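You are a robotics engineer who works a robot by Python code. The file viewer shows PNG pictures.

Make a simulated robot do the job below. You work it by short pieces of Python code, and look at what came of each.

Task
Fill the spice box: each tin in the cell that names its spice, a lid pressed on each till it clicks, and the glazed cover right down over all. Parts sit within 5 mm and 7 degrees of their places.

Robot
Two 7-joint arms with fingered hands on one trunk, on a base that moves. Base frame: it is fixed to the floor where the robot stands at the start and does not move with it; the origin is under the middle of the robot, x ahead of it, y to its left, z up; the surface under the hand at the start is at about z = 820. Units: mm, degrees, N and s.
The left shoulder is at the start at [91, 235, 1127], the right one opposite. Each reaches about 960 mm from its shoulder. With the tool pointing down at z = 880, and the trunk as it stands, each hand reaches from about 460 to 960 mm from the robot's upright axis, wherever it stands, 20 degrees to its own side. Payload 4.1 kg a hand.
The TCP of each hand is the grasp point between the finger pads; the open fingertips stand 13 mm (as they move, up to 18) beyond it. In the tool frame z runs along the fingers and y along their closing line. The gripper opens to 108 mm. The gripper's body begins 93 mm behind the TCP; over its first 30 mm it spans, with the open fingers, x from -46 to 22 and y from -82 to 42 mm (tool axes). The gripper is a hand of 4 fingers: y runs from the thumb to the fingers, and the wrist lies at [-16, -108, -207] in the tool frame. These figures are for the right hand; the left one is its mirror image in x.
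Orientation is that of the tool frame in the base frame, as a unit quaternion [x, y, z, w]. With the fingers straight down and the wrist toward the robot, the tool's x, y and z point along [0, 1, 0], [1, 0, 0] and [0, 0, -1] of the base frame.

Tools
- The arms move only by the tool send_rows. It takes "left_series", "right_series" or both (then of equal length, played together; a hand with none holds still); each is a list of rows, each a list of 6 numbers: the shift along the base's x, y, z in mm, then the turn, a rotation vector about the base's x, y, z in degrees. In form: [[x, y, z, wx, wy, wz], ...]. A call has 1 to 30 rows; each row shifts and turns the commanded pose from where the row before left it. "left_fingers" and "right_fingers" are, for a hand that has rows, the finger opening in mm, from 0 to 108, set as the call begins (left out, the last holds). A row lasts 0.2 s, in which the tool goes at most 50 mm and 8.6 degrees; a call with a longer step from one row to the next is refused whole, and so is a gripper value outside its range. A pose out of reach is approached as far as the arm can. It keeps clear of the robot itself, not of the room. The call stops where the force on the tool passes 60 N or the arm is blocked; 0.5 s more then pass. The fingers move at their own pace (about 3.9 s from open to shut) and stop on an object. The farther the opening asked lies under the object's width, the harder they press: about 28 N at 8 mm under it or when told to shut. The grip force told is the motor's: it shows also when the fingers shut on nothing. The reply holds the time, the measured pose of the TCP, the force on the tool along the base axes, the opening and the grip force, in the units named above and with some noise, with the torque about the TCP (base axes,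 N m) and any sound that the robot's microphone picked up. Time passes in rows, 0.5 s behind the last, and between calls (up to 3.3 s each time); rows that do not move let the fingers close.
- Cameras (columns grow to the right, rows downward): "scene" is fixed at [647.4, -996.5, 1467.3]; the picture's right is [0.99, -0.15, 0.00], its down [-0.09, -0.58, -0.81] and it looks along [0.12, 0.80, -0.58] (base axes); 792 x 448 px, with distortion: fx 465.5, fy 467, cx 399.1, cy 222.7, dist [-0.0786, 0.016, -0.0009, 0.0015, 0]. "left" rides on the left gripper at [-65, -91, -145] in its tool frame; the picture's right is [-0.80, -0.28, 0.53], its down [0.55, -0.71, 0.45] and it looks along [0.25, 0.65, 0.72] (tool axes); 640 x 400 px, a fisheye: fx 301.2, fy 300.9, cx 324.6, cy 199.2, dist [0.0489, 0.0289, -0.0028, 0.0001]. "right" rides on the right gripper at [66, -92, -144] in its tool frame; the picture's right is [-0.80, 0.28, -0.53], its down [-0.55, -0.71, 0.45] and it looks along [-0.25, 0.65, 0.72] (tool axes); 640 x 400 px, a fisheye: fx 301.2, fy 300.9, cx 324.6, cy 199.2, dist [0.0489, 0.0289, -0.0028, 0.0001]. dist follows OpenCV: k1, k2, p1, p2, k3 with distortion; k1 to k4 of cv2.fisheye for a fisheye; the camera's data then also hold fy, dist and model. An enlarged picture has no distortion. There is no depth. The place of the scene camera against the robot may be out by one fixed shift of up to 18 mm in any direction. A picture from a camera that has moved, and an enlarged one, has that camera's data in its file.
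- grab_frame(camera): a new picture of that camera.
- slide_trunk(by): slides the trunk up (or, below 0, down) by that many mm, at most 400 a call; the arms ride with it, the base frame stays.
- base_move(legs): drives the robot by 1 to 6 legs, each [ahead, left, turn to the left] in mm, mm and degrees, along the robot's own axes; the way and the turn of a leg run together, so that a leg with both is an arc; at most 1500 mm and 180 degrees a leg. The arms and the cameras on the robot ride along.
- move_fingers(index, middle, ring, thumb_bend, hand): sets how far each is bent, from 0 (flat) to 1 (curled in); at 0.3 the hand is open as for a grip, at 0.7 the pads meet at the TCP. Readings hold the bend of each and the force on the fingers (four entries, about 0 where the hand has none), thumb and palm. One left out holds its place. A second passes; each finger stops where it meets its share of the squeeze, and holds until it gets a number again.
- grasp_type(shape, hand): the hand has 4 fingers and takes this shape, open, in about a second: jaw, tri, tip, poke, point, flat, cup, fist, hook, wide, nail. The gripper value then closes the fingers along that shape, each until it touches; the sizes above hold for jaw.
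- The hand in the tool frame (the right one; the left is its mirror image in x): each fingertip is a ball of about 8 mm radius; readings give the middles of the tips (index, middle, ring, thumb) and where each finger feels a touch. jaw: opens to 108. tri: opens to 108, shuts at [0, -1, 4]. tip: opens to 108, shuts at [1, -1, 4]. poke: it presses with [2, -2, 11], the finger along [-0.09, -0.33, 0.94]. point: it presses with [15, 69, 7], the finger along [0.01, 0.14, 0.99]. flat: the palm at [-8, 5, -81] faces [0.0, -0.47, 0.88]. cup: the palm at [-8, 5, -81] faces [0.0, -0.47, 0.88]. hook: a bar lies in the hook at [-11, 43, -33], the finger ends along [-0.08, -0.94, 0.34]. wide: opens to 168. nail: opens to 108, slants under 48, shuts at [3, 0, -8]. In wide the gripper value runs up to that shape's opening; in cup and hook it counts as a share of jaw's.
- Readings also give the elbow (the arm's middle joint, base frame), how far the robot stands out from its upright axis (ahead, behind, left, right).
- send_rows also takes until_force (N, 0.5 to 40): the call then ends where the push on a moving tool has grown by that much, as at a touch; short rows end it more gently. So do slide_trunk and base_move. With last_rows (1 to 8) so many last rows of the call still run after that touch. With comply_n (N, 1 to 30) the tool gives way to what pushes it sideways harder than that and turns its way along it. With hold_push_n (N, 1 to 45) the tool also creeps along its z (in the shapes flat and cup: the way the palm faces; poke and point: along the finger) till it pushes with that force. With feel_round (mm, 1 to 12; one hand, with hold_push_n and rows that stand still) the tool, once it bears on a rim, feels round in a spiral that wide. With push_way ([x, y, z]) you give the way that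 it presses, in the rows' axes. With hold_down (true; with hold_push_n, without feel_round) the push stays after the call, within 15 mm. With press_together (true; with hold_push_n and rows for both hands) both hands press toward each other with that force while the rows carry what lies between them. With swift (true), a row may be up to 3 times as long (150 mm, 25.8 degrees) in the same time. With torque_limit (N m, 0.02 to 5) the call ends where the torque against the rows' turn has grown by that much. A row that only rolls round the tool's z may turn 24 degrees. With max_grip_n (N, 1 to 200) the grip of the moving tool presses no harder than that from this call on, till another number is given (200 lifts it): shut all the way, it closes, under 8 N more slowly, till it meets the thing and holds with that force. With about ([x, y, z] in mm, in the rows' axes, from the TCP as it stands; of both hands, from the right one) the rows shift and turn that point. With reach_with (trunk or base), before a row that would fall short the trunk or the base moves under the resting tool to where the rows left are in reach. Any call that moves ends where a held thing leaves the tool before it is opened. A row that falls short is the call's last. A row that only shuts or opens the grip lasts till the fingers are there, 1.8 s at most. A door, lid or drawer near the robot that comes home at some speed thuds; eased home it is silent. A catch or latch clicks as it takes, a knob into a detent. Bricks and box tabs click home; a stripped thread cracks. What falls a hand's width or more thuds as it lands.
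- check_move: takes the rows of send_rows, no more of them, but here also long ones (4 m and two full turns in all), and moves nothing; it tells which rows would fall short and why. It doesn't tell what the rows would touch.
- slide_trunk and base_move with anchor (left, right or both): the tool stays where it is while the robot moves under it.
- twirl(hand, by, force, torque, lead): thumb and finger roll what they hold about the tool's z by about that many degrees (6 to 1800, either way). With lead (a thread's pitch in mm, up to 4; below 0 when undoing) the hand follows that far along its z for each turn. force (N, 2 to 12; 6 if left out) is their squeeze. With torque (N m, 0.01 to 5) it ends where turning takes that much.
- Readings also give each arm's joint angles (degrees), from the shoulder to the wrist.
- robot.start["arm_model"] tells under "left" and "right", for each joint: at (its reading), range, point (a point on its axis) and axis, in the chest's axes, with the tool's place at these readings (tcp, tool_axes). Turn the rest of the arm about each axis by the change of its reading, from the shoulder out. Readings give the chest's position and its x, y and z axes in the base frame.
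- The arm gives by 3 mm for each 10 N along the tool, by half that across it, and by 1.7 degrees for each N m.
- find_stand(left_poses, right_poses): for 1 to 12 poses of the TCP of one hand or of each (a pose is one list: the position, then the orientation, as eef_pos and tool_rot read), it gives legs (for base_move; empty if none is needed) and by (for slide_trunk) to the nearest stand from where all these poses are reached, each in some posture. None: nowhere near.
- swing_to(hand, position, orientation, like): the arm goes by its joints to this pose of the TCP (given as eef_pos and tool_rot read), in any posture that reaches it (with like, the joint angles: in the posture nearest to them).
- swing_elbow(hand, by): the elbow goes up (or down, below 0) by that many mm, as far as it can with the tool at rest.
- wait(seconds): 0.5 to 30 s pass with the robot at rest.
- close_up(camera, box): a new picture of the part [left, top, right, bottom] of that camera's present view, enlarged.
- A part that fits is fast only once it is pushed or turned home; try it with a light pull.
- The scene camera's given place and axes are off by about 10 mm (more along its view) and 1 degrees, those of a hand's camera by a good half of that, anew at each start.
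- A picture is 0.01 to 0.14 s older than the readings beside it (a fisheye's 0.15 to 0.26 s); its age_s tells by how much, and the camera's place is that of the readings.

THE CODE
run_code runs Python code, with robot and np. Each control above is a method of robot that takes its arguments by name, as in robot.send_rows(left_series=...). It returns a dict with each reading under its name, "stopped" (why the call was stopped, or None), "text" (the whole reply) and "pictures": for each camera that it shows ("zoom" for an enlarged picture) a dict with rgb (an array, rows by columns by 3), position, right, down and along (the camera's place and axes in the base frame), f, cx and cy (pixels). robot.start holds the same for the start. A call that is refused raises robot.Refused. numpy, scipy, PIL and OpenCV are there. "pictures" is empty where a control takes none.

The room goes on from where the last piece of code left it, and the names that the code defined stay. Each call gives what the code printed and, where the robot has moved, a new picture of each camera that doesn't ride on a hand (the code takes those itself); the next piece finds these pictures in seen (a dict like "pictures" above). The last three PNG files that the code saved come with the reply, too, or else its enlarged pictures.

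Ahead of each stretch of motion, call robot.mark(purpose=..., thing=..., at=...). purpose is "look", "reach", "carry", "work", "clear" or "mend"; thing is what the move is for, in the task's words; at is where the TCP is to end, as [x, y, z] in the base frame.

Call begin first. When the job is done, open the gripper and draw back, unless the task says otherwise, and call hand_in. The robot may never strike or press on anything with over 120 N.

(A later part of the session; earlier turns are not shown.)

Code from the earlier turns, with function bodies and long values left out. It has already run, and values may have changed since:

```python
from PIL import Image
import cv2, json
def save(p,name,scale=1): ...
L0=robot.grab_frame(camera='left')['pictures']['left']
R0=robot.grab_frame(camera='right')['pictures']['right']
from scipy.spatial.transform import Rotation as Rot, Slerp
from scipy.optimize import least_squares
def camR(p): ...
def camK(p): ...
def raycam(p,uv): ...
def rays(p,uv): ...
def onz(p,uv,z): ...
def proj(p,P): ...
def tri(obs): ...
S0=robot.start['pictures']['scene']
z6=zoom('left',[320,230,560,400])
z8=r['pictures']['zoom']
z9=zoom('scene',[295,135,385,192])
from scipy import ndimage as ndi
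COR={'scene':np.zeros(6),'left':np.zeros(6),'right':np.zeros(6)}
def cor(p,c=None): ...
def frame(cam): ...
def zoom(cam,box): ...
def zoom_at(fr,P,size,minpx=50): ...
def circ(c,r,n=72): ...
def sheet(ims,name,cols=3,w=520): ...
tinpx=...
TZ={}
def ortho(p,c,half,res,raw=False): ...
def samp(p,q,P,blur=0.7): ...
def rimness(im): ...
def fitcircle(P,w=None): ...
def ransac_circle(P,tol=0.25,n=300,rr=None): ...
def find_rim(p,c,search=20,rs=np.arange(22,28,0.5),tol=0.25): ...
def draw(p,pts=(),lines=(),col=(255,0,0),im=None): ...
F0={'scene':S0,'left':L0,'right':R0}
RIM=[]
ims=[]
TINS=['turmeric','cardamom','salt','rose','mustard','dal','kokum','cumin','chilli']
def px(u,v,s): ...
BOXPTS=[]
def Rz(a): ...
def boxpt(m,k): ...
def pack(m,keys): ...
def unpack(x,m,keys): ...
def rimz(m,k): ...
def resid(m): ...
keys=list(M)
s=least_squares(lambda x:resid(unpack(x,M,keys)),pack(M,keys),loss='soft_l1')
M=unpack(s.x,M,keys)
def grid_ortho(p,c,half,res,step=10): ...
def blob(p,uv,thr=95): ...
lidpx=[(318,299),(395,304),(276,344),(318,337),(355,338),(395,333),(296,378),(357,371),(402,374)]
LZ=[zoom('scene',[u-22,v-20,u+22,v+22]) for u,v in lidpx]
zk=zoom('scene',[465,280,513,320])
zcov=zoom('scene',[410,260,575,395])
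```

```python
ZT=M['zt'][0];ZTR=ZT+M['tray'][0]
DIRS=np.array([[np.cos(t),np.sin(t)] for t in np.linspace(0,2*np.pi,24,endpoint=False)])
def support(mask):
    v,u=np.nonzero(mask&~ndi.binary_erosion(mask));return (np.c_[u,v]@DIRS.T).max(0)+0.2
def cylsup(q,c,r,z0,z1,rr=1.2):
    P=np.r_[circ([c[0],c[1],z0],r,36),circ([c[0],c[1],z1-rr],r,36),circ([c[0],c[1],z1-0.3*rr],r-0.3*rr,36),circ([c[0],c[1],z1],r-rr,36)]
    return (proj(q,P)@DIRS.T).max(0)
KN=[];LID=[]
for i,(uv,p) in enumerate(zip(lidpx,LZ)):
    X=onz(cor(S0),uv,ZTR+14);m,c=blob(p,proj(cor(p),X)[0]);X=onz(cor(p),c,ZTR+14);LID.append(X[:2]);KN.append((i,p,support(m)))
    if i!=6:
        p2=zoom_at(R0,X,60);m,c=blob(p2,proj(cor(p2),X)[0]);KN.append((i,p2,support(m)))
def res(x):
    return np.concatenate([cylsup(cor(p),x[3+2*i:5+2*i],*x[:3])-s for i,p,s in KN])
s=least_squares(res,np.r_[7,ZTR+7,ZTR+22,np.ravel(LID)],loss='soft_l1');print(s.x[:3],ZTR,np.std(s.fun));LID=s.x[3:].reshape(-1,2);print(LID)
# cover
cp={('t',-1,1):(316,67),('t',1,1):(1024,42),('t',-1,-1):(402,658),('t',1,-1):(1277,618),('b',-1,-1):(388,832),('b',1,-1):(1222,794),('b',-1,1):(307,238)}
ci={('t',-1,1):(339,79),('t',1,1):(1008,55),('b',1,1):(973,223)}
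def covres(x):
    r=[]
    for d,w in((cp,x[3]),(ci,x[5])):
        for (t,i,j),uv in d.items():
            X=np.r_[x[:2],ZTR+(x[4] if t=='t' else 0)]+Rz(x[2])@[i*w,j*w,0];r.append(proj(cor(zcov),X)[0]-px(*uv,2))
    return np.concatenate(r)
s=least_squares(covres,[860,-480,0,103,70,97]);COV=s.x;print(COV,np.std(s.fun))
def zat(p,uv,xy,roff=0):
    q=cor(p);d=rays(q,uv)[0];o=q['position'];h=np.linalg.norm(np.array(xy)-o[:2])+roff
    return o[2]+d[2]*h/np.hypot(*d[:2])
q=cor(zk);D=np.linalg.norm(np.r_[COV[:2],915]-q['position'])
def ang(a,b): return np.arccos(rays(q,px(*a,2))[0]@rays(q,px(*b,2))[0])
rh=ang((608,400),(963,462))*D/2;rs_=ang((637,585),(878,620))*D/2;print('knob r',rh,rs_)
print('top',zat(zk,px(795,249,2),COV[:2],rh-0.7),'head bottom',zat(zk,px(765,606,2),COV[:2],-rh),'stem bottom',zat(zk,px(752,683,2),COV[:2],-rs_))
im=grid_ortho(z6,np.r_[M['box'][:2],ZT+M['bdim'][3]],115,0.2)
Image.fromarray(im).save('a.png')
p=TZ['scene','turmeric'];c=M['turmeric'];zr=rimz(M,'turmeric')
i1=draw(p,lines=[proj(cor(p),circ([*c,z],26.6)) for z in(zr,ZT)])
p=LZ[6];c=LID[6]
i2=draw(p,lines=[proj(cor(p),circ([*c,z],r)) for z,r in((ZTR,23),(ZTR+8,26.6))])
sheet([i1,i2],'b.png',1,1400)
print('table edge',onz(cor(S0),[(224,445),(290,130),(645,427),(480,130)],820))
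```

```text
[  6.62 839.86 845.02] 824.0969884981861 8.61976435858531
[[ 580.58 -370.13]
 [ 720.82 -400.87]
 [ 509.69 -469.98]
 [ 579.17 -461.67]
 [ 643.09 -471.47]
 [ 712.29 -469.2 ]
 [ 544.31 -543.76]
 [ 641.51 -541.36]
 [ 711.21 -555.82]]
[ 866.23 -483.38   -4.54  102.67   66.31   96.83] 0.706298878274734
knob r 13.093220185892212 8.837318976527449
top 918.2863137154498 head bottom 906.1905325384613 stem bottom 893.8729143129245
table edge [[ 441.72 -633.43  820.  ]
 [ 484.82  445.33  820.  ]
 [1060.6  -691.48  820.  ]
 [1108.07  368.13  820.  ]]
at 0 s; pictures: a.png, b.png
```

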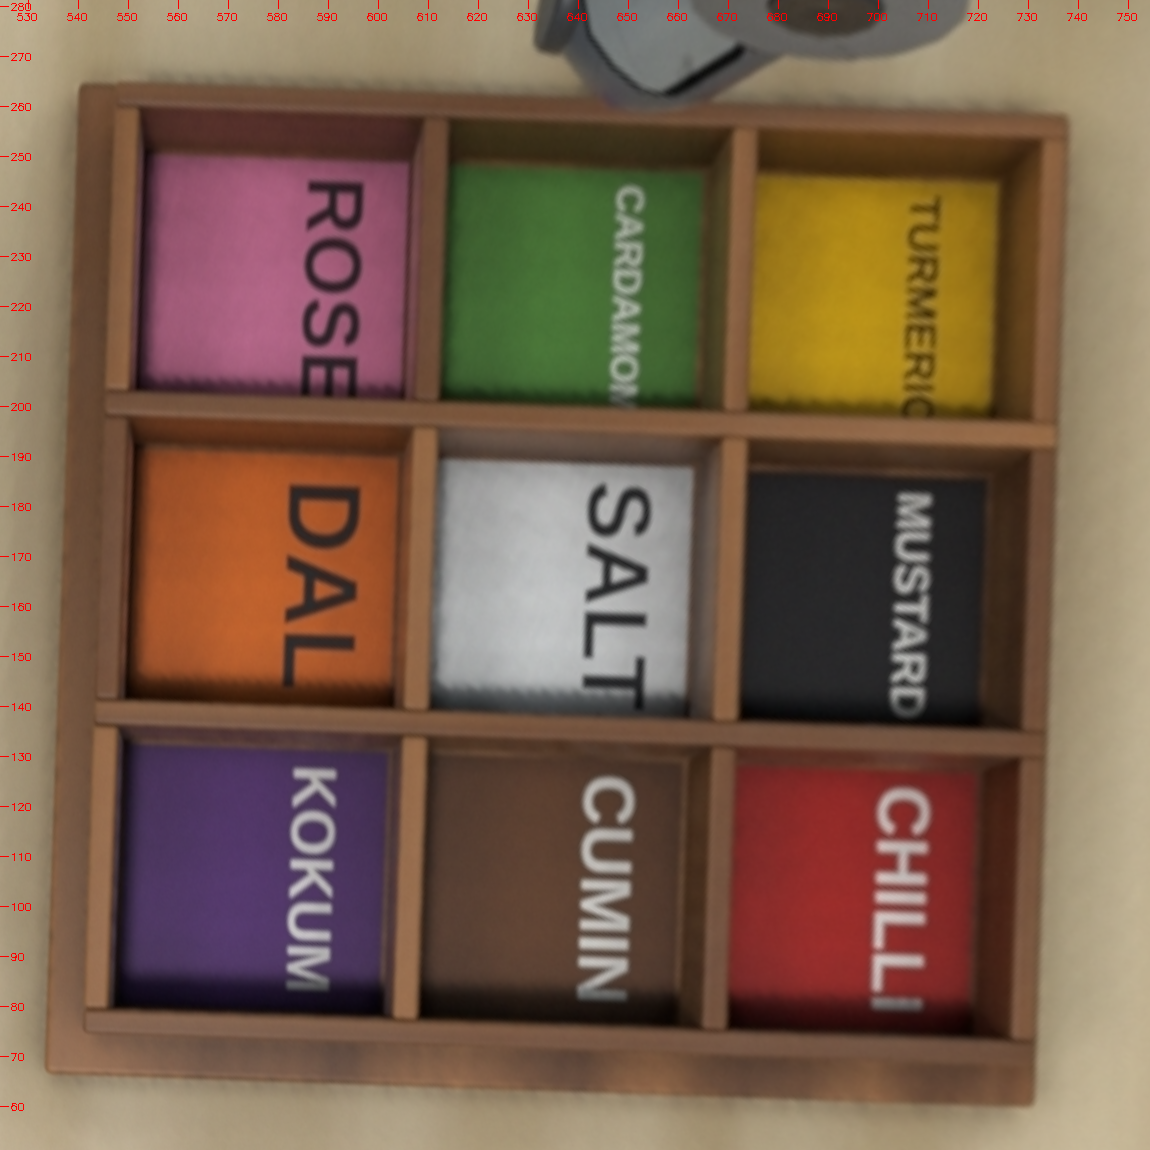

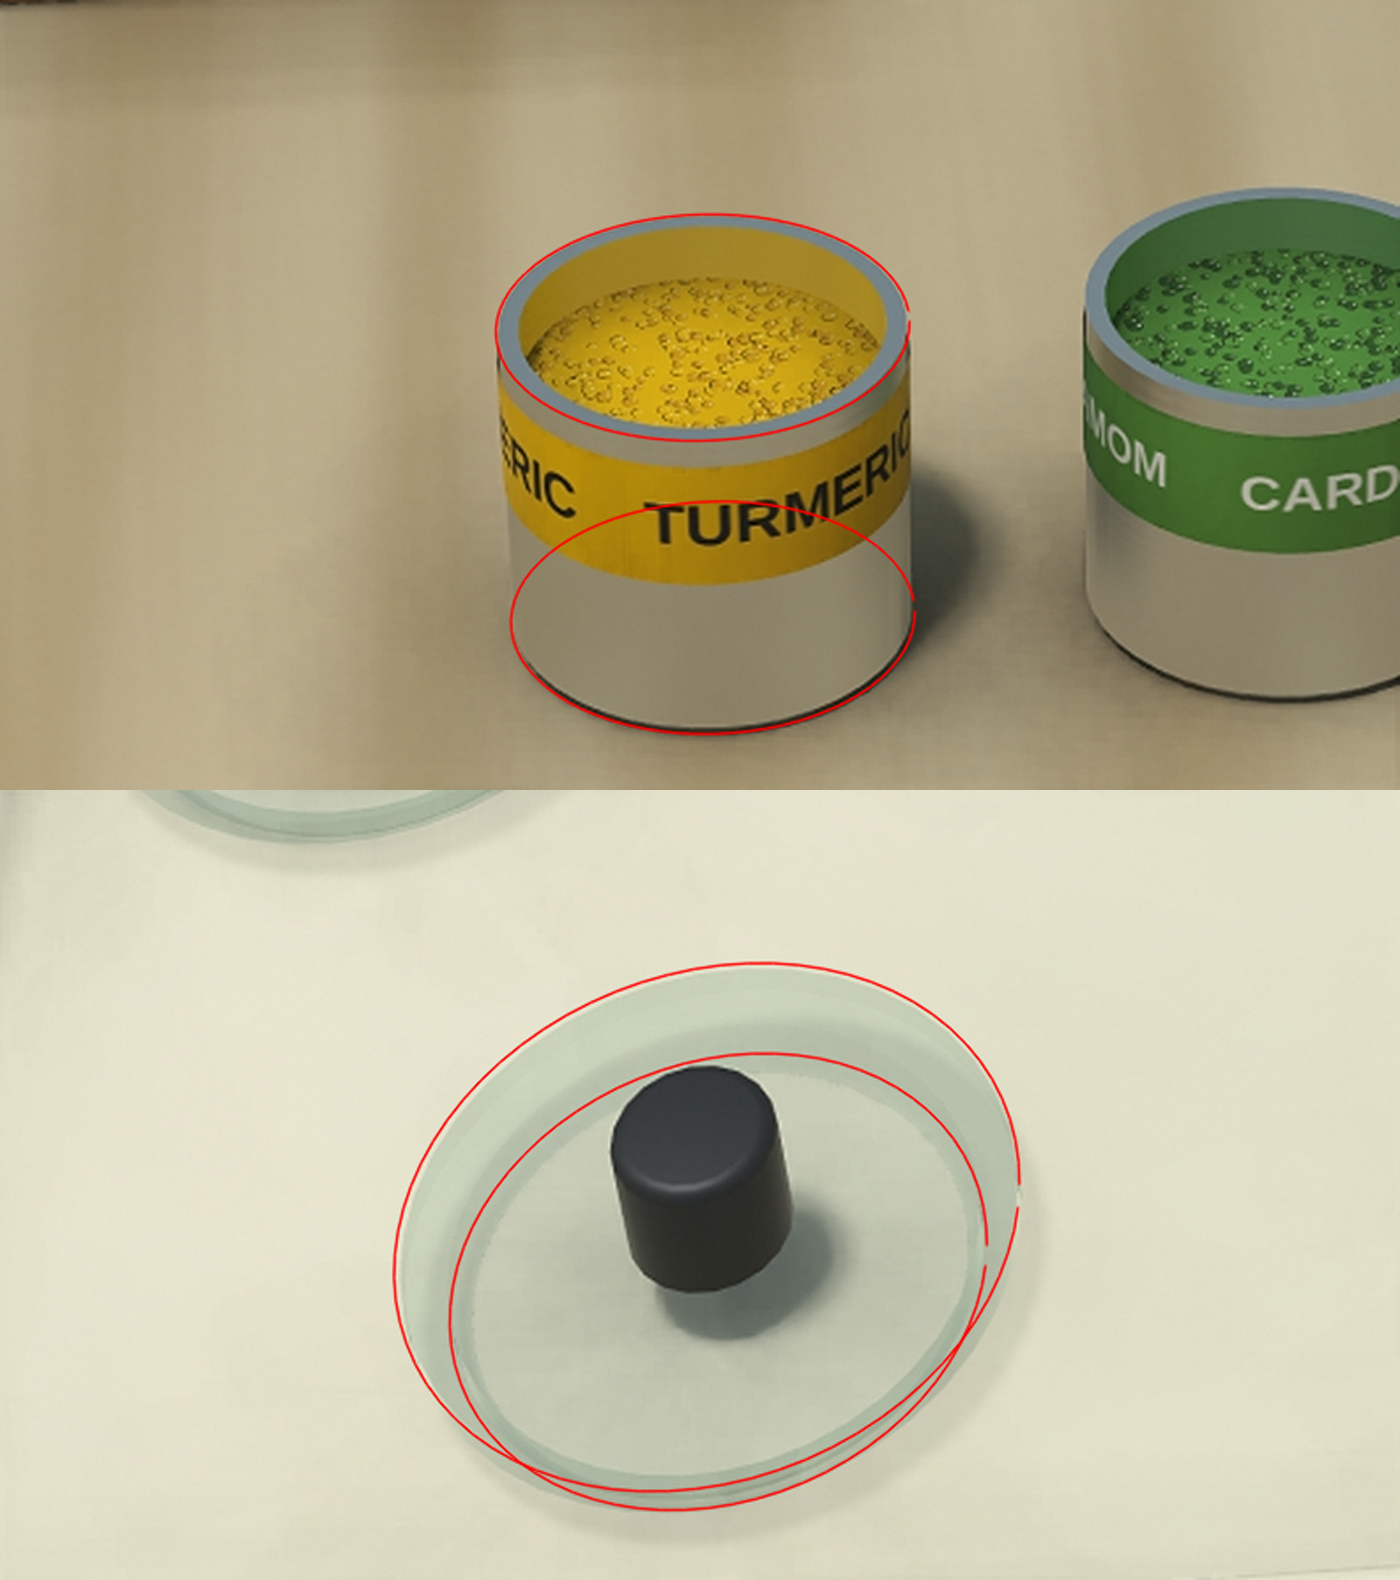

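```python
def blob(p,uv,thr=120):
    g=p['rgb'].astype(np.float32);m=(g.max(-1)<thr)&(g.max(-1)-g.min(-1)<22)
    m=ndi.binary_fill_holes(ndi.binary_opening(m,iterations=1))
    lab,n=ndi.label(m);cs=np.array(ndi.center_of_mass(m,lab,range(1,n+1)))[:,::-1];ar=ndi.sum(m,lab,range(1,n+1))
    d=np.linalg.norm(cs-uv,axis=1)+1e4*(ar<150);i=d.argmin();return lab==i+1,cs[i]
KN2=[];ims=[]
for i,p,_ in KN:
    m,c=blob(p,proj(cor(p),np.r_[LID[i],ZTR+14])[0],85);KN2.append((i,p,support(m)))
    im=p['rgb'].copy();im[m&~ndi.binary_erosion(m)]=(255,0,0);u,v=c.astype(int);ims.append(im[max(0,v-100):v+100,max(0,u-100):u+100])
sheet(ims,'a.png',6,250)
KN=[k for k in KN2 if not(k[0]==2 and False)]
s=least_squares(res,np.r_[7,ZTR+7,ZTR+22,np.ravel(LID)],loss='soft_l1');print(s.x[:3],ZTR,np.std(s.fun));LID=s.x[3:].reshape(-1,2);KDIM=s.x[:3];print(LID)
zw=zoom('scene',[420,0,520,130]);zw2=zoom('left',[130,300,260,400]);zw3=zoom('scene',[520,370,700,448])
sheet([zw,zw3],'b.png',1,792)
def Rtool(psi): return Rot.from_matrix(Rz(psi)@np.array([[0,1,0],[1,0,0],[0,0,-1.]]).T)
def pose(p,psi): return [float(v) for v in list(p)+list(Rtool(psi).as_quat())]
CELL={'kokum':(-1,-1),'cumin':(0,-1),'chilli':(1,-1),'dal':(-1,0),'salt':(0,0),'mustard':(1,0),'rose':(-1,1),'cardamom':(0,1),'turmeric':(1,1)}
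def cell(k,m=None):
    m=M if m is None else m
    return m['box'][:2]+(Rz(m['box'][2])@[*CELL[k],0])[:2]*m['bdim'][0]*61.6/94.6
for ps in (60,-60):
    P=[pose([*cell('turmeric'),865],43),pose([*cell('rose'),865],43),pose([*cell('rose'),960],43),pose([*cell('kokum'),865],43),pose([*M['chilli'],862],ps),pose([*M['rose'],862],0),pose([*M['cumin'],862],43),pose([*LID[2],840],0),pose([*LID[6],840],0)]
    print(robot.find_stand(right_poses=P))
```

```text
[  6.89 830.82 844.4 ] 824.0969884981861 2.195818065165868
[[ 580.33 -369.79]
 [ 720.96 -400.83]
 [ 509.63 -469.69]
 [ 579.2  -461.38]
 [ 643.03 -471.15]
 [ 712.5  -469.12]
 [ 544.37 -543.42]
 [ 641.43 -541.01]
 [ 711.3  -555.53]]
{'stopped': None, 'text': 'legs: [[150.0, -300.0, 0.0], [0.0, 0.0, 60.0]]\nby: 200.0', 'legs': [[150.0, -300.0, 0.0], [0.0, 0.0, 60.0]], 'by': 200.0, 'pictures': {}}
{'stopped': None, 'text': 'legs: [[150.0, 0.0, 0.0], [0.0, 0.0, 15.0]]\nby: 0.0', 'legs': [[150.0, 0.0, 0.0], [0.0, 0.0, 15.0]], 'by': 0.0, 'pictures': {}}
at 0 s; pictures: scene, a.png, b.png
```

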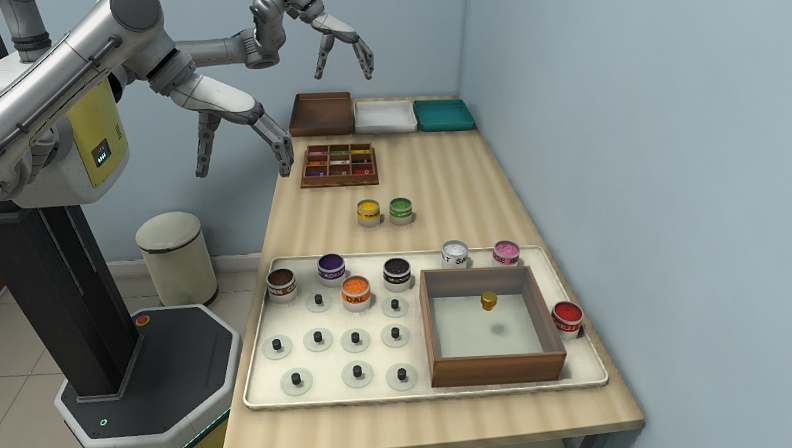

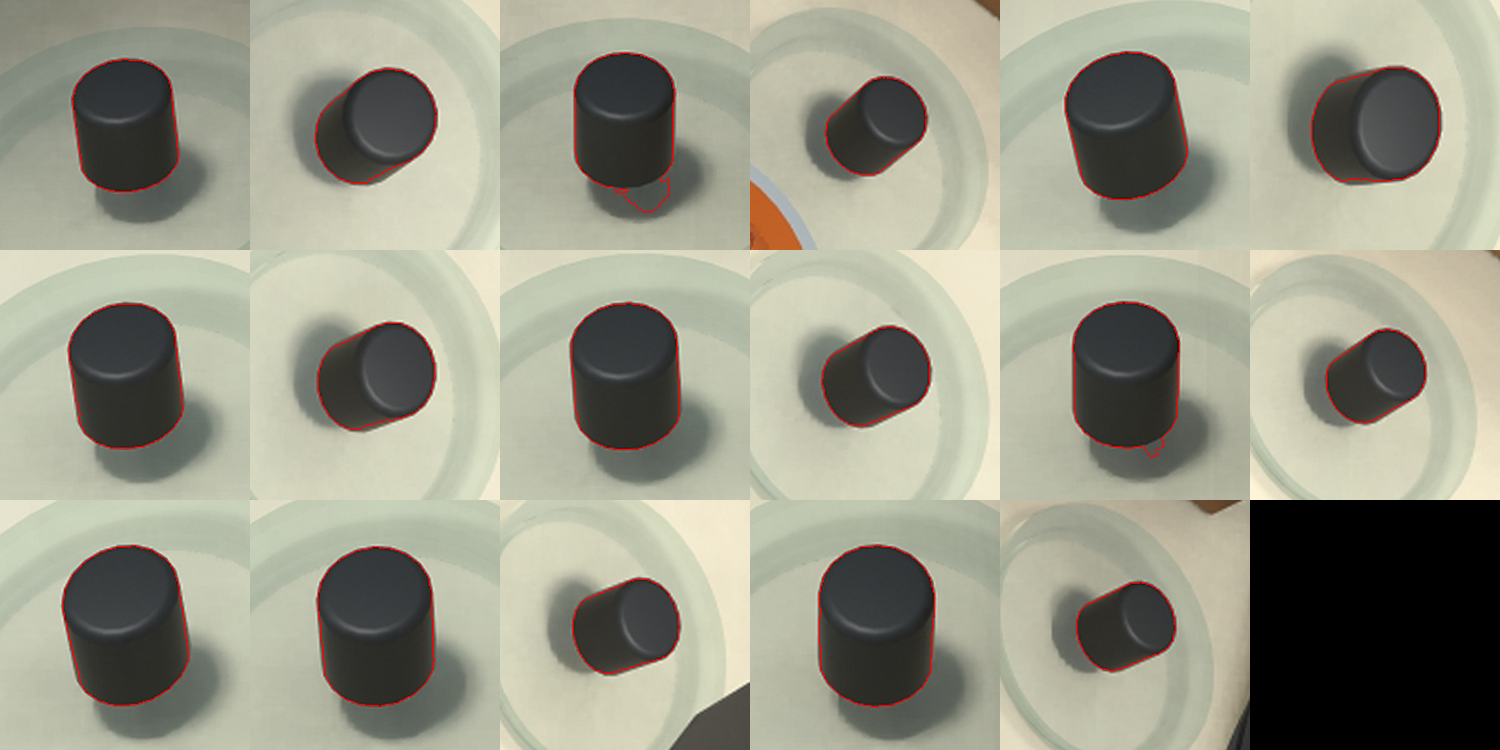

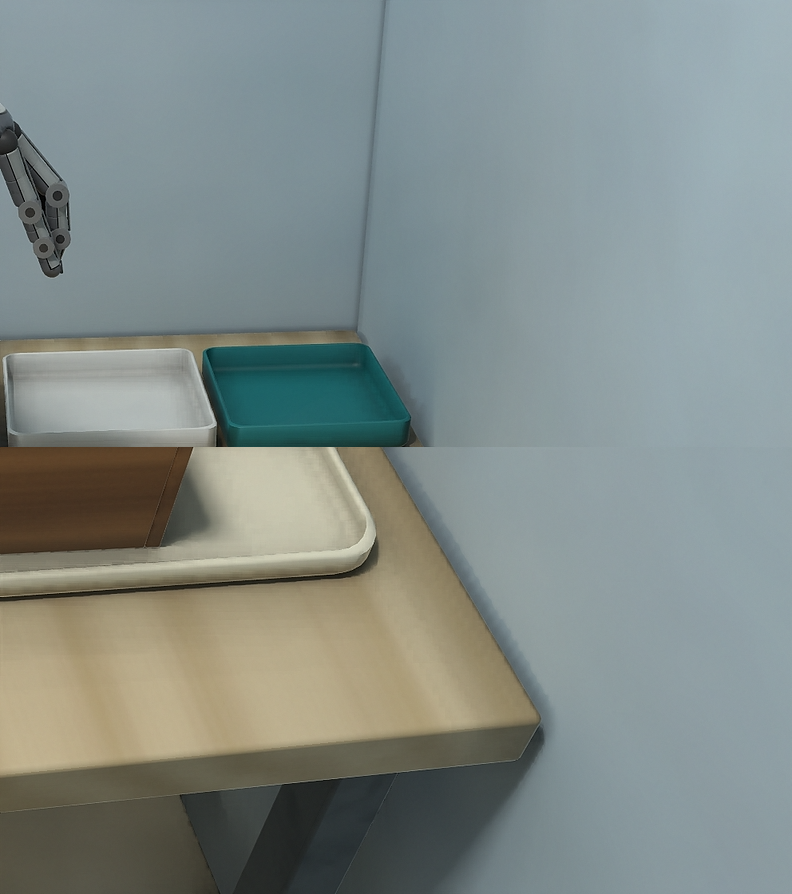

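```python
KN=[]
for i,p,_ in KN2:
    m,c=blob(p,proj(cor(p),np.r_[LID[i],ZTR+14])[0],76);KN.append((i,p,support(m)))
s=least_squares(res,np.r_[7,ZTR+7,ZTR+22,np.ravel(LID)],loss='soft_l1');print(s.x[:3],ZTR,np.std(s.fun))
AM=robot.start['arm_model']
def rotm(a,t):
    K=np.array([[0,-a[2],a[1]],[a[2],0,-a[0]],[-a[1],a[0],0]]);return np.eye(3)+np.sin(t)*K+(1-np.cos(t))*K@K
AMn={h:{k:np.array(v,float) for k,v in AM[h].items()} for h in AM}
def fk(h,q):
    m=AMn[h];R=np.eye(3);t=np.zeros(3);ax=[];pt=[]
    for i in range(7):
        a=m['axis'][i]/np.linalg.norm(m['axis'][i]);p=m['point'][i]
        ax.append(R@a);pt.append(R@p+t)
        Ri=rotm(a,np.radians(q[i]-m['at'][i]));t=t+R@(p-Ri@p);R=R@Ri
    return R@m['tcp']+t,R@m['tool_axes'].T,np.array(ax),np.array(pt)
def ik(h,P,R,q0,n=120):
    m=AMn[h];lo,hi=m['range'].T;q=np.array(q0,float);mid=(lo+hi)/2;hw=(hi-lo)/2
    for it in range(n):
        p,Rc,ax,pt=fk(h,q)
        e=np.r_[(P-p)/300,Rot.from_matrix(R@Rc.T).as_rotvec()]
        J=np.r_[np.cross(ax,p-pt).T/300,ax.T]
        Ji=J.T@np.linalg.inv(J@J.T+1e-3*np.eye(6))
        g=-((q-mid)/hw)**5*(0.5 if it<n-15 else 0)
        dq=Ji@e+(np.eye(7)-Ji@J)@g
        dq*=min(1,0.25/np.abs(dq).max());q=np.clip(q+np.degrees(dq),lo,hi)
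    p,Rc,ax,pt=fk(h,q)
    return q,np.linalg.norm(P-p),np.minimum(q-lo,hi-q).min(),pt[3]
def ikw(h,stand,P,psi,q0=None,R=None):
    x,y,a,dz=stand;B=Rz(a);o=np.array([x,y,1113+dz])+B@[7.8,-3.8,0]
    R=Rtool(psi).as_matrix() if R is None else R
    q,e,mg,el=ik(h,B.T@(np.array(P)-o),B.T@R,AMn[h]['at'] if q0 is None else q0);return q,e,mg,B@el+o
tests=[('turC',[*cell('turmeric'),865],43),('roseC',[*cell('rose'),865],43),('kokC',[*cell('kokum'),865],43),('chiC',[*cell('chilli'),950],43),('chi-55',[*M['chilli'],862],-55),('chi55',[*M['chilli'],862],55),('rose',[*M['rose'],862],0),('cum',[*M['cumin'],862],20),('lid2',[*LID[2],840],10),('lid6',[*LID[6],840],10),('cov',[*COV[:2],910],15),('covB',[*M['box'][:2],910],18)]
for st in [(150,0,15,0),(150,-100,0,0),(150,-100,15,0),(150,-100,15,100),(130,-130,25,50),(170,-170,20,50)]:
    print(st)
    for n,P,ps in tests:
        q,e,mg,el=ikw('right',st,P,ps);print('  ',n,q.round(),round(e),round(mg),el.round())
```

```text
[  6.85 830.91 844.41] 824.0969884981861 0.5654631459170119
(150, 0, 15, 0)
   turC [ 100.   33.  -96.   96. -115.   50. -110.] 0 48 [ 675. -155. 1219.]
   roseC [ 105.   26.  -94.  111. -122.   62.  -87.] 0 33 [ 659. -102. 1241.]
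   kokC [  95.   43.  -89.  131. -128.   69.  -89.] 0 13 [ 679. -230. 1209.]
   chiC [ 100.   55.  -89.  113. -108.   55. -119.] 0 31 [ 655. -299. 1256.]
   chi-55 [  75.   70.  -89.   40. -103.   60. -115.] 0 38 [ 616. -425. 1150.]
   chi55 [  83.   47.  -46.    2.  -81.   86. -172.] 344 0 [ 678. -282. 1163.]
   rose [  72.   80.  -84.   74.  -98.   42. -147.] 0 25 [ 576. -472. 1167.]
   cum [ -55.   57.   49.  142. -106.   62. -172.] 0 0 [ 139. -568. 1031.]
   lid2 [  91.  147. -130.  125.  -85.   28. -172.] 55 0 [ 163. -554. 1203.]
   lid6 [ 109.  147. -131.  110.  -83.   44. -172.] 83 0 [ 184. -567. 1143.]
   cov [  10.   83.   -1.   72.  -89.   61. -172.] 18 0 [ 441. -563. 1075.]
   covB [ 110.   34.  -97.  112. -113.   71.  -74.] 0 32 [ 653. -146. 1286.]
(150, -100, 0, 0)
   turC [ 104.   -0.  -93.   60.  -98.   46. -132.] 0 23 [ 589. -170. 1181.]
   roseC [ 113.   -2.  -93.   79. -107.   50. -105.] 0 21 [ 567. -144. 1228.]
   kokC [ 109.   14.  -93.  103. -118.   54.  -95.] 0 37 [ 604. -246. 1245.]
   chiC [ 108.   22.  -90.   86.  -98.   49. -128.] 0 44 [ 608. -298. 1258.]
   chi-55 [  85.   37.  -93.   24. -104.   65. -114.] 0 22 [ 614. -444. 1132.]
   chi55 [  86.   22.  -65.    2.  -67.   82. -172.] 304 0 [ 629. -344. 1120.]
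   rose [  86.   47.  -91.   61. -100.   46. -140.] 0 32 [ 591. -500. 1161.]
   cum [  31.   87.  -33.  144. -124.   67. -122.] 54 0 [ 335. -712. 1111.]
   lid2 [  12.  116.  -36.  143. -134.   31. -112.] 0 1 [ 244. -693. 1270.]
   lid6 [  -6.  123.  -29.  126. -120.   11. -128.] 0 18 [ 258. -671. 1309.]
   cov [  65.   74.  -64.   77.  -89.   50. -172.] 4 0 [ 460. -655. 1136.]
   covB [ 116.    5.  -93.   81. -104.   63.  -89.] 0 28 [ 573. -178. 1265.]
(150, -100, 15, 0)
   turC [ 102.   19.  -96.   77. -107.   49. -115.] 0 42 [ 653. -162. 1209.]
   roseC [ 109.   13.  -96.   92. -114.   57.  -93.] 0 36 [ 625. -119. 1240.]
   kokC [ 104.   28.  -94.  116. -123.   63.  -86.] 0 28 [ 664. -220. 1239.]
   chiC [ 105.   40.  -91.  100. -106.   54. -116.] 0 44 [ 665. -295. 1264.]
   chi-55 [  80.   67.  -93.   50. -108.   67. -102.] 0 48 [ 632. -499. 1165.]
   chi55 [  77.   45.  -51.    2.  -73.   83. -172.] 228 0 [ 680. -379. 1124.]
   rose [  80.   72.  -89.   77. -106.   47. -131.] 0 41 [ 615. -523. 1177.]
   cum [  64.  126.  -86.  144. -137.   43. -107.] 159 0 [ 311. -660. 1276.]
   lid2 [  66.  139. -108.  144. -136.   22. -125.] 11 0 [ 221. -646. 1286.]
   lid6 [  42.  135.  -93.  130. -126.    2. -131.] 0 12 [ 275. -629. 1331.]
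   cov [  25.   92.  -28.   86.  -88.   50. -172.] 4 0 [ 461. -656. 1137.]
   covB [ 113.   20.  -97.   95. -107.   68.  -78.] 0 43 [ 630. -158. 1279.]
(150, -100, 15, 100)
   turC [  95.   13. -101.   73. -116.   44. -110.] 0 36 [ 652. -142. 1246.]
   roseC [ 100.    7. -100.   88. -125.   55.  -87.] 0 30 [ 628. -100. 1267.]
   kokC [  93.   23.  -98.  112. -136.   64.  -82.] 0 28 [ 674. -204. 1254.]
   chiC [  97.   35.  -95.  100. -118.   51. -108.] 0 44 [ 679. -275. 1308.]
   chi-55 [  72.   60.  -93.   44. -109.   59.  -99.] 0 42 [ 644. -480. 1208.]
   chi55 [  71.   40.  -58.    2.  -65.   79. -172.] 260 0 [ 677. -358. 1164.]
   rose [  74.   66.  -93.   73. -112.   38. -125.] 0 47 [ 631. -504. 1232.]
   cum [ -33.   74.    6.  144. -145.   60. -131.] 52 0 [ 283. -691. 1133.]
   lid2 [  15.  115.  -73.  144. -164.   43.  -66.] 50 0 [ 385. -660. 1348.]
   lid6 [  91.  130. -142.  125. -147.   13. -125.] 0 5 [ 267. -677. 1315.]
   cov [  29.   89.  -45.   84.  -89.   36. -172.] 4 0 [ 474. -650. 1216.]
   covB [ 105.   14. -102.   92. -117.   66.  -71.] 0 37 [ 639. -133. 1312.]
(130, -130, 25, 50)
   turC [  96.   25.  -99.   78. -114.   48. -110.] 0 48 [ 667. -152. 1227.]
   roseC [ 101.   19.  -99.   92. -120.   58.  -88.] 0 42 [ 639. -105. 1251.]
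   kokC [  95.   34.  -96.  116. -130.   66.  -82.] 0 28 [ 683. -205. 1242.]
   chiC [  98.   47.  -92.  102. -114.   55. -110.] 0 42 [ 688. -286. 1280.]
   chi-55 [  70.   75.  -90.   53. -109.   63.  -97.] 0 51 [ 644. -503. 1195.]
   chi55 [  68.   54.  -47.    2.  -71.   80. -172.] 219 0 [ 690. -386. 1143.]
   rose [  70.   79.  -87.   79. -111.   43. -125.] 0 47 [ 631. -522. 1210.]
   cum [  81.  128. -121.  144. -159.   49.  -98.] 176 0 [ 361. -670. 1291.]
   lid2 [  82.  147. -132.  144. -150.   26. -120.] 2 0 [ 232. -665. 1284.]
   lid6 [  70.  142. -126.  130. -139.    9. -128.] 0 5 [ 268. -659. 1321.]
   cov [ -11.   94.   -2.   87.  -89.   42. -172.] 2 0 [ 470. -661. 1183.]
   covB [ 105.   26. -100.   95. -113.   70.  -73.] 0 45 [ 649. -143. 1292.]
(170, -170, 20, 50)
   turC [  99.   12.  -98.   69. -110.   48. -111.] 0 35 [ 664. -155. 1221.]
   roseC [ 105.    5.  -98.   81. -115.   56.  -90.] 0 28 [ 629. -112. 1248.]
   kokC [ 103.   19.  -98.  108. -126.   63.  -78.] 0 36 [ 678. -192. 1263.]
   chiC [ 103.   33.  -94.   97. -112.   55. -106.] 0 47 [ 700. -278. 1292.]
   chi-55 [  76.   71.  -94.   63. -112.   69.  -87.] 0 46 [ 671. -554. 1206.]
   chi55 [  59.   55.  -40.    3.  -69.   74. -172.] 66 0 [ 688. -504. 1103.]
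   rose [  76.   72.  -90.   85. -117.   49. -114.] 0 47 [ 668. -557. 1211.]
   cum [ -24.   88.    2.  144. -147.   75. -104.] 175 0 [ 422. -743. 1149.]
   lid2 [  95.  147. -141.  144. -152.   38. -125.] 79 0 [ 231. -723. 1235.]
   lid6 [  80.  142. -129.  140. -147.   22. -123.] 0 4 [ 261. -719. 1292.]
   cov [  41.  102.  -60.   99.  -93.   33. -158.] 0 14 [ 512. -698. 1246.]
   covB [ 110.   13. -100.   86. -109.   69.  -74.] 0 36 [ 643. -146. 1291.]
at 0 s; pictures: none, as the robot has not moved
```

```python
LID=s.x[3:].reshape(-1,2);KDIM=s.x[:3]
za=zoom('right',[0,200,130,400]);zb_=zoom('right',[120,300,280,400])
sheet([za,zb_],'a.png',2,640)
print(onz(cor(R0),[(55,262),(10,320),(75,356)],0),onz(cor(S0),[(243,337),(203,306),(215,420)],250))
import itertools,time
t0=time.time()
tests=[('turC',[*cell('turmeric'),865],[43]),('roseC',[*cell('rose'),865],[43]),('kokC',[*cell('kokum'),865],[43]),('chi',[*M['chilli'],862],[-60]),('rose',[*M['rose'],862],[-5]),('salt',[*M['salt'],862],[-40]),('cum',[*M['cumin'],862],[-60,-30,0]),('lid2',[*LID[2],840],[-60,-30,-10]),('lid8',[*LID[8],840],[-60,-30]),('cov',[*COV[:2],910],[-30,-10]),('covB',[*M['box'][:2],910],[-28,-8])]
for st in [(100,0,0,0),(110,-40,5,0),(120,-50,10,0),(100,-80,12,0)]:
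    print(st)
    for n,P,pss in tests:
      for ps in pss:
        q,e,mg,el=ikw('right',st,P,ps,q0=[80,60,-80,100,-105,55,-110]);print('  ',n,ps,q.round(),round(e),round(mg),el.round())
```

```text
[[505.12 166.11   0.  ]
 [241.01 173.11   0.  ]
 [268.25 -92.2    0.  ]] [[ 273.69   85.36  250.  ]
 [ 110.33  249.36  250.  ]
 [ 230.13 -218.39  250.  ]]
(100, 0, 0, 0)
   turC 43 [ 101.   14.  -95.   71.  -99.   42. -136.] 0 36 [ 569. -163. 1190.]
   roseC 43 [ 108.   13.  -95.   92. -112.   48. -106.] 0 36 [ 555. -142. 1236.]
   kokC 43 [ 101.   30.  -93.  111. -121.   52. -105.] 0 33 [ 568. -268. 1225.]
   chi -60 [  87.   20.  -65.    2. -115.   52. -146.] 254 0 [ 579. -231. 1125.]
   rose -5 [  80.   46.  -84.   42.  -92.   46. -159.] 0 13 [ 541. -403. 1126.]
   salt -40 [  90.   53.  -97.   73. -112.   68.  -92.] 0 47 [ 524. -426. 1193.]
   cum -60 [  94.   77. -105.  139. -117.   93.  -37.] 0 5 [ 412. -535. 1237.]
   cum -30 [  64.   91.  -70.  144. -129.   85.  -74.] 7 0 [ 321. -596. 1184.]
   cum 0 [  16.   97.  -22.  140. -124.   60. -115.] 0 4 [ 229. -620. 1161.]
   lid2 -60 [  47.  101.  -62.  133. -127.   83.  -65.] 0 11 [ 250. -611. 1198.]
   lid2 -30 [   7.  111.  -28.  132. -130.   54.  -89.] 0 12 [ 202. -603. 1244.]
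   lid2 -10 [  20.  116.  -47.  129. -127.   32. -110.] 0 15 [ 188. -593. 1270.]
   lid8 -60 [  73.   85.  -86.   89. -119.   68.  -89.] 0 45 [ 360. -580. 1183.]
   lid8 -30 [  64.   91.  -79.   90. -113.   47. -121.] 0 51 [ 316. -598. 1180.]
   cov -30 [  83.   70.  -88.   64. -103.   54. -130.] 0 42 [ 449. -519. 1187.]
   cov -10 [  74.   72.  -78.   61.  -91.   48. -161.] 0 11 [ 433. -537. 1161.]
   covB -28 [ 118.    7. -101.   77.  -92.   81.  -59.] 0 30 [ 522.  -87. 1277.]
   covB -8 [ 116.   12.  -98.   86. -101.   73.  -71.] 0 35 [ 536. -124. 1279.]
(110, -40, 5, 0)
   turC 43 [ 101.   15.  -95.   71. -101.   44. -130.] 0 38 [ 592. -165. 1195.]
   roseC 43 [ 108.   12.  -95.   91. -113.   51. -103.] 0 35 [ 575. -138. 1235.]
   kokC 43 [ 102.   30.  -93.  112. -122.   56. -100.] 0 32 [ 599. -259. 1227.]
   chi -60 [  82.   28.  -75.    2. -110.   58. -138.] 151 0 [ 608. -286. 1105.]
   rose -5 [  81.   54.  -88.   54.  -97.   46. -145.] 0 27 [ 563. -449. 1149.]
   salt -40 [  90.   58.  -97.   81. -114.   71.  -85.] 0 44 [ 554. -455. 1200.]
   cum -60 [  97.   74. -109.  144. -114.   95.  -25.] 0 0 [ 482. -530. 1245.]
   cum -30 [  75.   90.  -84.  144. -129.   90.  -62.] 49 0 [ 396. -604. 1202.]
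   cum 0 [   4.   95.   -9.  144. -126.   69. -108.] 24 0 [ 276. -651. 1145.]
   lid2 -60 [  32.  103.  -48.  140. -126.   87.  -58.] 0 4 [ 293. -640. 1200.]
   lid2 -30 [   7.  117.  -32.  141. -135.   56.  -75.] 0 3 [ 257. -619. 1277.]
   lid2 -10 [  42.  120.  -72.  138. -136.   37.  -98.] 0 6 [ 217. -621. 1279.]
   lid8 -60 [  67.   92.  -82.   99. -121.   72.  -82.] 0 43 [ 379. -615. 1189.]
   lid8 -30 [  53.   98.  -70.  100. -117.   50. -113.] 0 44 [ 332. -632. 1189.]
   cov -30 [  81.   78.  -87.   75. -107.   58. -121.] 0 51 [ 464. -561. 1197.]
   cov -10 [  75.   81.  -81.   73.  -96.   47. -150.] 0 22 [ 446. -578. 1181.]
   covB -28 [ 118.    6. -102.   76.  -90.   82.  -57.] 0 29 [ 538.  -89. 1276.]
   covB -8 [116.  12. -99.  84. -99.  75. -68.] 0 35 [ 554. -123. 1279.]
(120, -50, 10, 0)
   turC 43 [ 101.   20.  -96.   77. -105.   45. -123.] 0 43 [ 619. -164. 1205.]
   roseC 43 [ 107.   16.  -95.   94. -115.   54.  -98.] 0 39 [ 600. -130. 1237.]
   kokC 43 [ 100.   33.  -92.  116. -124.   60.  -95.] 0 28 [ 628. -249. 1225.]
   chi -60 [  79.   49.  -90.   17. -103.   64. -118.] 0 15 [ 618. -390. 1123.]
   rose -5 [  80.   63.  -89.   64. -101.   46. -138.] 0 34 [ 578. -471. 1162.]
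   salt -40 [  88.   66.  -96.   88. -116.   74.  -81.] 0 41 [ 572. -470. 1203.]
   cum -60 [  96.   78. -111.  144. -114.   97.  -20.] 28 0 [ 515. -527. 1242.]
   cum -30 [  62.   96.  -72.  144. -129.   92.  -60.] 82 0 [ 409. -612. 1198.]
   cum 0 [  -6.  116.   -8.  144. -134.   55.  -85.] 76 0 [ 328. -612. 1274.]
   lid2 -60 [ -14.  113.   -9.  142. -125.   80.  -49.] 0 2 [ 328. -621. 1251.]
   lid2 -30 [  32.  123.  -63.  144. -141.   54.  -69.] 20 0 [ 277. -611. 1296.]
   lid2 -10 [  62.  128.  -96.  142. -140.   36.  -99.] 0 2 [ 215. -618. 1280.]
   lid8 -60 [  55.   99.  -72.  104. -121.   72.  -80.] 0 40 [ 387. -621. 1196.]
   lid8 -30 [  34.  106.  -55.  104. -117.   47. -108.] 0 40 [ 345. -631. 1212.]
   cov -30 [  77.   87.  -83.   82. -109.   59. -118.] 0 54 [ 471. -576. 1200.]
   cov -10 [  70.   89.  -78.   80.  -97.   47. -146.] 0 26 [ 452. -591. 1190.]
   covB -28 [ 118.   10. -104.   80.  -89.   83.  -53.] 0 32 [ 562.  -83. 1283.]
   covB -8 [ 116.   16. -100.   88.  -99.   76.  -64.] 0 39 [ 577. -116. 1286.]
(100, -80, 12, 0)
   turC 43 [ 100.   18.  -95.   69. -102.   45. -128.] 0 41 [ 602. -168. 1191.]
   roseC 43 [ 107.   15.  -96.   88. -112.   52. -102.] 0 38 [ 583. -139. 1230.]
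   kokC 43 [ 101.   32.  -93.  110. -122.   58.  -97.] 0 34 [ 614. -254. 1227.]
   chi -60 [  79.   43.  -87.    4. -103.   64. -124.] 0 2 [ 618. -367. 1110.]
   rose -5 [  81.   62.  -89.   60. -100.   47. -138.] 0 34 [ 579. -474. 1159.]
   salt -40 [  89.   63.  -97.   85. -114.   74.  -81.] 0 41 [ 574. -472. 1202.]
   cum -60 [  98.   74. -112.  144. -111.   96.  -16.] 9 0 [ 531. -517. 1247.]
   cum -30 [  82.   89.  -93.  144. -128.   93.  -51.] 69 0 [ 458. -598. 1215.]
   cum 0 [  -3.   97.   -2.  144. -128.   73.  -99.] 56 0 [ 327. -668. 1156.]
   lid2 -60 [  12.  105.  -30.  143. -124.   90.  -50.] 0 1 [ 336. -657. 1206.]
   lid2 -30 [  11.  121.  -40.  144. -138.   59.  -64.] 22 0 [ 307. -630. 1295.]
   lid2 -10 [  57.  125.  -89.  144. -142.   42.  -92.] 4 0 [ 240. -646. 1279.]
   lid8 -60 [  59.   98.  -75.  104. -121.   74.  -77.] 0 40 [ 397. -637. 1195.]
   lid8 -30 [  37.  104.  -57.  105. -119.   51. -105.] 0 39 [ 352. -652. 1207.]
   cov -30 [  78.   85.  -84.   81. -110.   60. -116.] 0 54 [ 477. -587. 1201.]
   cov -10 [  71.   88.  -80.   79.  -99.   48. -143.] 0 29 [ 458. -604. 1191.]
   covB -28 [ 116.    9. -104.   72.  -89.   84.  -57.] 0 31 [ 545.  -92. 1268.]
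   covB -8 [ 114.   14. -100.   82.  -99.   77.  -68.] 0 37 [ 562. -125. 1273.]
at 0 s; pictures: a.png
```

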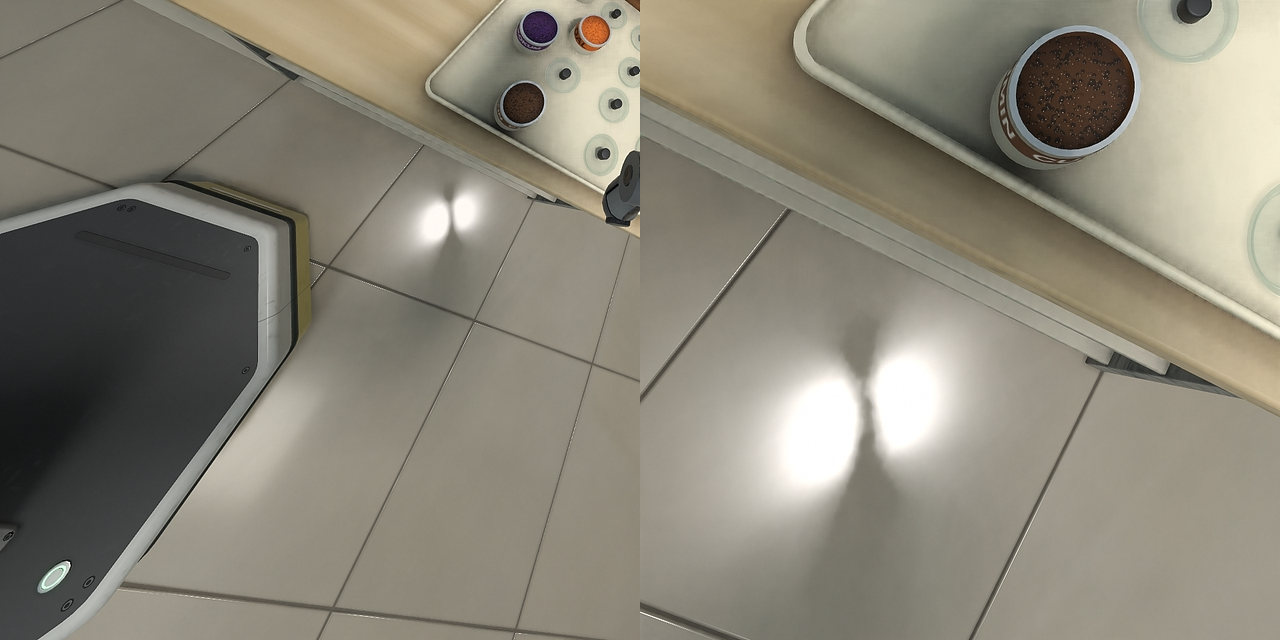

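```python
ST=dict(robot.start);LOG=[]
def upd(r):
    global ST
    ST={**ST,**{k:v for k,v in r.items() if k!='pictures'}};LOG.append({k:v for k,v in r.items() if k!='pictures'});return r
def tcp(h='right'): return np.array(ST[h+'_eef_pos'],float),Rot.from_quat(ST[h+'_tool_rot'])
def dense(pts,rad):
    pts=[np.array(p,float) for p in pts];out=[pts[0]]
    rads=[rad]*len(pts) if np.isscalar(rad) else [0]+list(rad)
    for i in range(1,len(pts)-1):
        a,b,c=pts[i-1:i+2];la=np.linalg.norm(b-a);lc=np.linalg.norm(c-b)
        ra=min(rads[i],la*(0.95 if i==1 else .5));rc=min(rads[i],lc*(0.95 if i==len(pts)-2 else .5))
        p0=b+(a-b)/la*ra;p2=b+(c-b)/lc*rc
        for t in np.linspace(0,1,20): out.append((1-t)**2*p0+2*t*(1-t)*b+t*t*p2)
    out.append(pts[-1]);out=np.array(out)
    s=np.r_[0,np.cumsum(np.linalg.norm(np.diff(out,axis=0),axis=1))];u=np.linspace(0,s[-1],400)
    return np.stack([np.interp(u,s,out[:,k]) for k in range(3)],1),u
def plan(pts,R1=None,h='right',rad=50,vmax=46,acc=14,rspan=(0.08,0.9),start=None,n=None,vend=None):
    P0,R0_=tcp(h) if start is None else start
    R1=R0_ if R1 is None else R1
    D,u=dense([P0]+list(pts),rad);L=max(u[-1],1e-6);ds=L/399
    rv=(R1*R0_.inv()).as_rotvec();t=np.clip((u/L-rspan[0])/(rspan[1]-rspan[0]),0,1);fr=t*t*(3-2*t)
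    dang=np.gradient(fr)*np.degrees(np.linalg.norm(rv))/ds
    v=np.minimum(vmax,7.8/np.maximum(dang,1e-6))
    kap=np.linalg.norm(np.gradient(np.gradient(D,axis=0),axis=0),axis=1)/ds**2
    v=np.minimum(v,np.sqrt(1.6*acc/np.maximum(ndi.uniform_filter1d(kap,5),1e-6)))
    v[0]=v[-1]=0
    for i in range(1,400): v[i]=min(v[i],np.sqrt(v[i-1]**2+2*acc*ds))
    for i in range(398,-1,-1): v[i]=min(v[i],np.sqrt(v[i+1]**2+2*(vend or acc*0.6)*ds))
    T=np.r_[0,np.cumsum(2*ds/(v[1:]+v[:-1]))];n=max(n or 1,int(np.ceil(T[-1])))
    tt=np.linspace(0,T[-1],n+1)
    Q=np.stack([np.interp(tt,T,D[:,k]) for k in range(3)],1);F=np.interp(tt,T,fr)
    return np.c_[np.diff(Q,axis=0),np.outer(np.diff(F),np.degrees(rv))].round(3).tolist()
def tiltinfo(R):
    m=R.as_matrix();return np.degrees(np.arctan2(m[1,1],m[0,1])),np.degrees(m[:2,2])
def show(r=None):
    P,R=tcp();ps,tl=tiltinfo(R)
    extra={k:v for k,v in (r or {}).items() if k not in robot.start and k!='pictures'}
    print('t',ST['time'],'P',P,'psi %.1f'%ps,'tilt',tl,'F',ST['right_force'],'w',ST['right_gripper_width'],'g',ST['right_finger_force'],'stop',ST['stopped'],extra)
def go(rows,**k):
    r=upd(robot.send_rows(right_series=rows,**k));show(r);return r
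ZG=rimz(M,'kokum')-7
robot.mark(purpose='reach',thing='kokum tin',at=[*map(float,M['kokum']),float(ZG)])
r=upd(robot.grasp_type(shape='tri',hand='right'));print(r['text'])
rows=plan([[*M['kokum'],960],[*M['kokum'],905]],Rtool(-10));print(len(rows));print(np.array(rows))
lrows=plan([[590,420,1040]],Rtool(-20),h='left',n=len(rows));print(len(lrows))
print(robot.check_move(right_series=rows,left_series=lrows)['text'])
P,R=tcp();K=np.r_[M['kokum'],ZG]
print(robot.check_move(right_series=[[*(K-P),0,0,-10],[0,0,80,0,0,0],[*(cell('dal')-K[:2]),0,0,0,53],[0,0,-80,0,0,0],[60,-60,0,0,0,0]])['text'])
sheet([zoom('scene',[160,70,310,185]),frame('right')],'a.png',1,1200)
```

```text
time: 0.9
left_eef_pos: [665.2, 148.5, 1085.3]
left_tool_rot: [0.708, 0.707, 0.0, -0.002]
left_force: [0.6, -0.3, 0.3]
left_ft_torque: [-0.01, -0.01, 0.03]
left_gripper_width: 107.5
left_finger_force: 0.1
left_shape: jaw
left_bend: [0.3, 0.3, 0.3, 0.3]
left_finger forces: [0.0, 0.0, 0.0, 0.0, 0.0, 0.0]
left_fingertips: [[-9.6, 61.2, 4.1], [9.7, 61.7, 4.2], [28.4, 61.8, -0.7], [6.5, -60.8, 2.3]]
left_joint angles: [71.7, 44.5, -36.6, 113.2, 55.9, -108.4, 64.1]
left_elbow: [426.3, 411.7, 1092.5]
right_eef_pos: [498.9, -357.4, 1116.0]
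right_tool_rot: [0.707, 0.707, -0.001, -0.001]
right_force: [-0.3, -0.2, -0.5]
right_ft_torque: [0.01, 0.01, 0.02]
right_gripper_width: 105.3
right_finger_force: 0.1
right_shape: tri
right_bend: [0.3, 0.3, 0.94, 0.31]
right_finger forces: [0.1, 0.0, 0.0, 0.0, 0.0, 0.0]
right_fingertips: [[9.8, 61.8, 3.9], [-10.0, 61.7, 3.7], [-27.4, -8.1, -58.1], [-6.6, -61.2, 2.0]]
right_joint angles: [51.2, 92.2, -14.4, 114.0, -91.7, 88.6, -142.1]
right_elbow: [189.6, -602.1, 1187.6]
trunk travel left (down, up): [-619.0, 321.0]
robot x, y, heading: [-3.2, 2.0, -0.0]
stands out: [748.0, 289.0, 490.0, 673.0]
chest position: [4.5, -1.8, 1113.0]
chest axes: [[1.0, 0.0, -0.0038], [0.0, 1.0, 0.001], [0.0038, -0.001, 1.0]]
10
[[  3.7    1.84  -5.3   -0.    -0.    -0.  ]
 [ 11.09   5.53 -15.9   -0.    -0.    -0.03]
 [ 18.48   9.22 -26.5   -0.    -0.02  -0.99]
 [ 24.33  12.13 -34.89  -0.    -0.04  -2.71]
 [ 24.02  11.97 -34.45  -0.    -0.05  -3.15]
 [ 16.61   8.28 -31.07  -0.    -0.03  -2.13]
 [  7.71   3.85 -26.82  -0.    -0.01  -0.89]
 [  2.5    1.24 -19.95  -0.    -0.    -0.09]
 [  0.36   0.18 -12.08  -0.    -0.    -0.  ]
 [  0.     0.    -4.04  -0.    -0.    -0.  ]]
11
Traceback (most recent call last):
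  File "code13", line 47, in <module>
    print(robot.check_move(right_series=rows,left_series=lrows)['text'])
          ~~~~~~~~~~~~~~~~^^^^^^^^^^^^^^^^^^^^^^^^^^^^^^^^^^^^^
Refused: give rows for one hand, or as many for the one as for the other
at 1 s; pictures: scene
```

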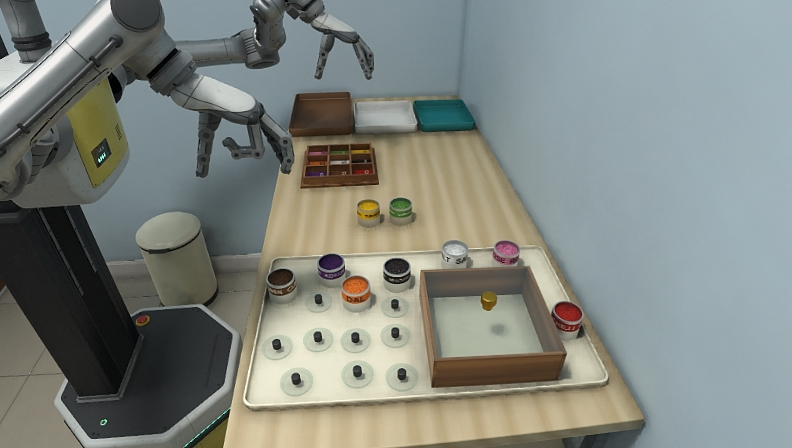

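```python
rows=plan([[*M['kokum'],960],[*M['kokum'],900]],Rtool(-10),n=12)
lrows=plan([[590,420,1040]],Rtool(-20),h='left',n=len(rows));print(len(rows),len(lrows))
print(robot.check_move(right_series=rows,left_series=lrows)['text'])
P,R=tcp();K=np.r_[M['kokum'],ZG]
print(robot.check_move(right_series=np.array([[*(K-P),0,0,-10],[0,0,80,0,0,0],[*(cell('dal')-K[:2]),0,0,0,53],[0,0,-80,0,0,0],[60,-60,0,0,0,0]]).tolist())['text'])
sheet([zoom('scene',[160,70,310,185]),frame('right')],'a.png',1,1200)
```

```text
12 12
every row is in reach
left fingertips at the last pose, as now bent (base frame): [[643.0, 391.0, 1038.0], [651.0, 409.0, 1037.0], [657.0, 426.0, 1041.0], [534.0, 448.0, 1039.0]]
right fingertips at the last pose, as now bent (base frame): [[667.0, -302.0, 897.0], [665.0, -322.0, 897.0], [593.0, -328.0, 959.0], [544.0, -298.0, 899.0]]
every row is in reach
right fingertips at the last pose, as now bent (base frame): [[673.0, 159.0, 860.0], [688.0, 145.0, 860.0], [649.0, 84.0, 922.0], [596.0, 63.0, 862.0]]
at 1 s; pictures: scene, a.png
```

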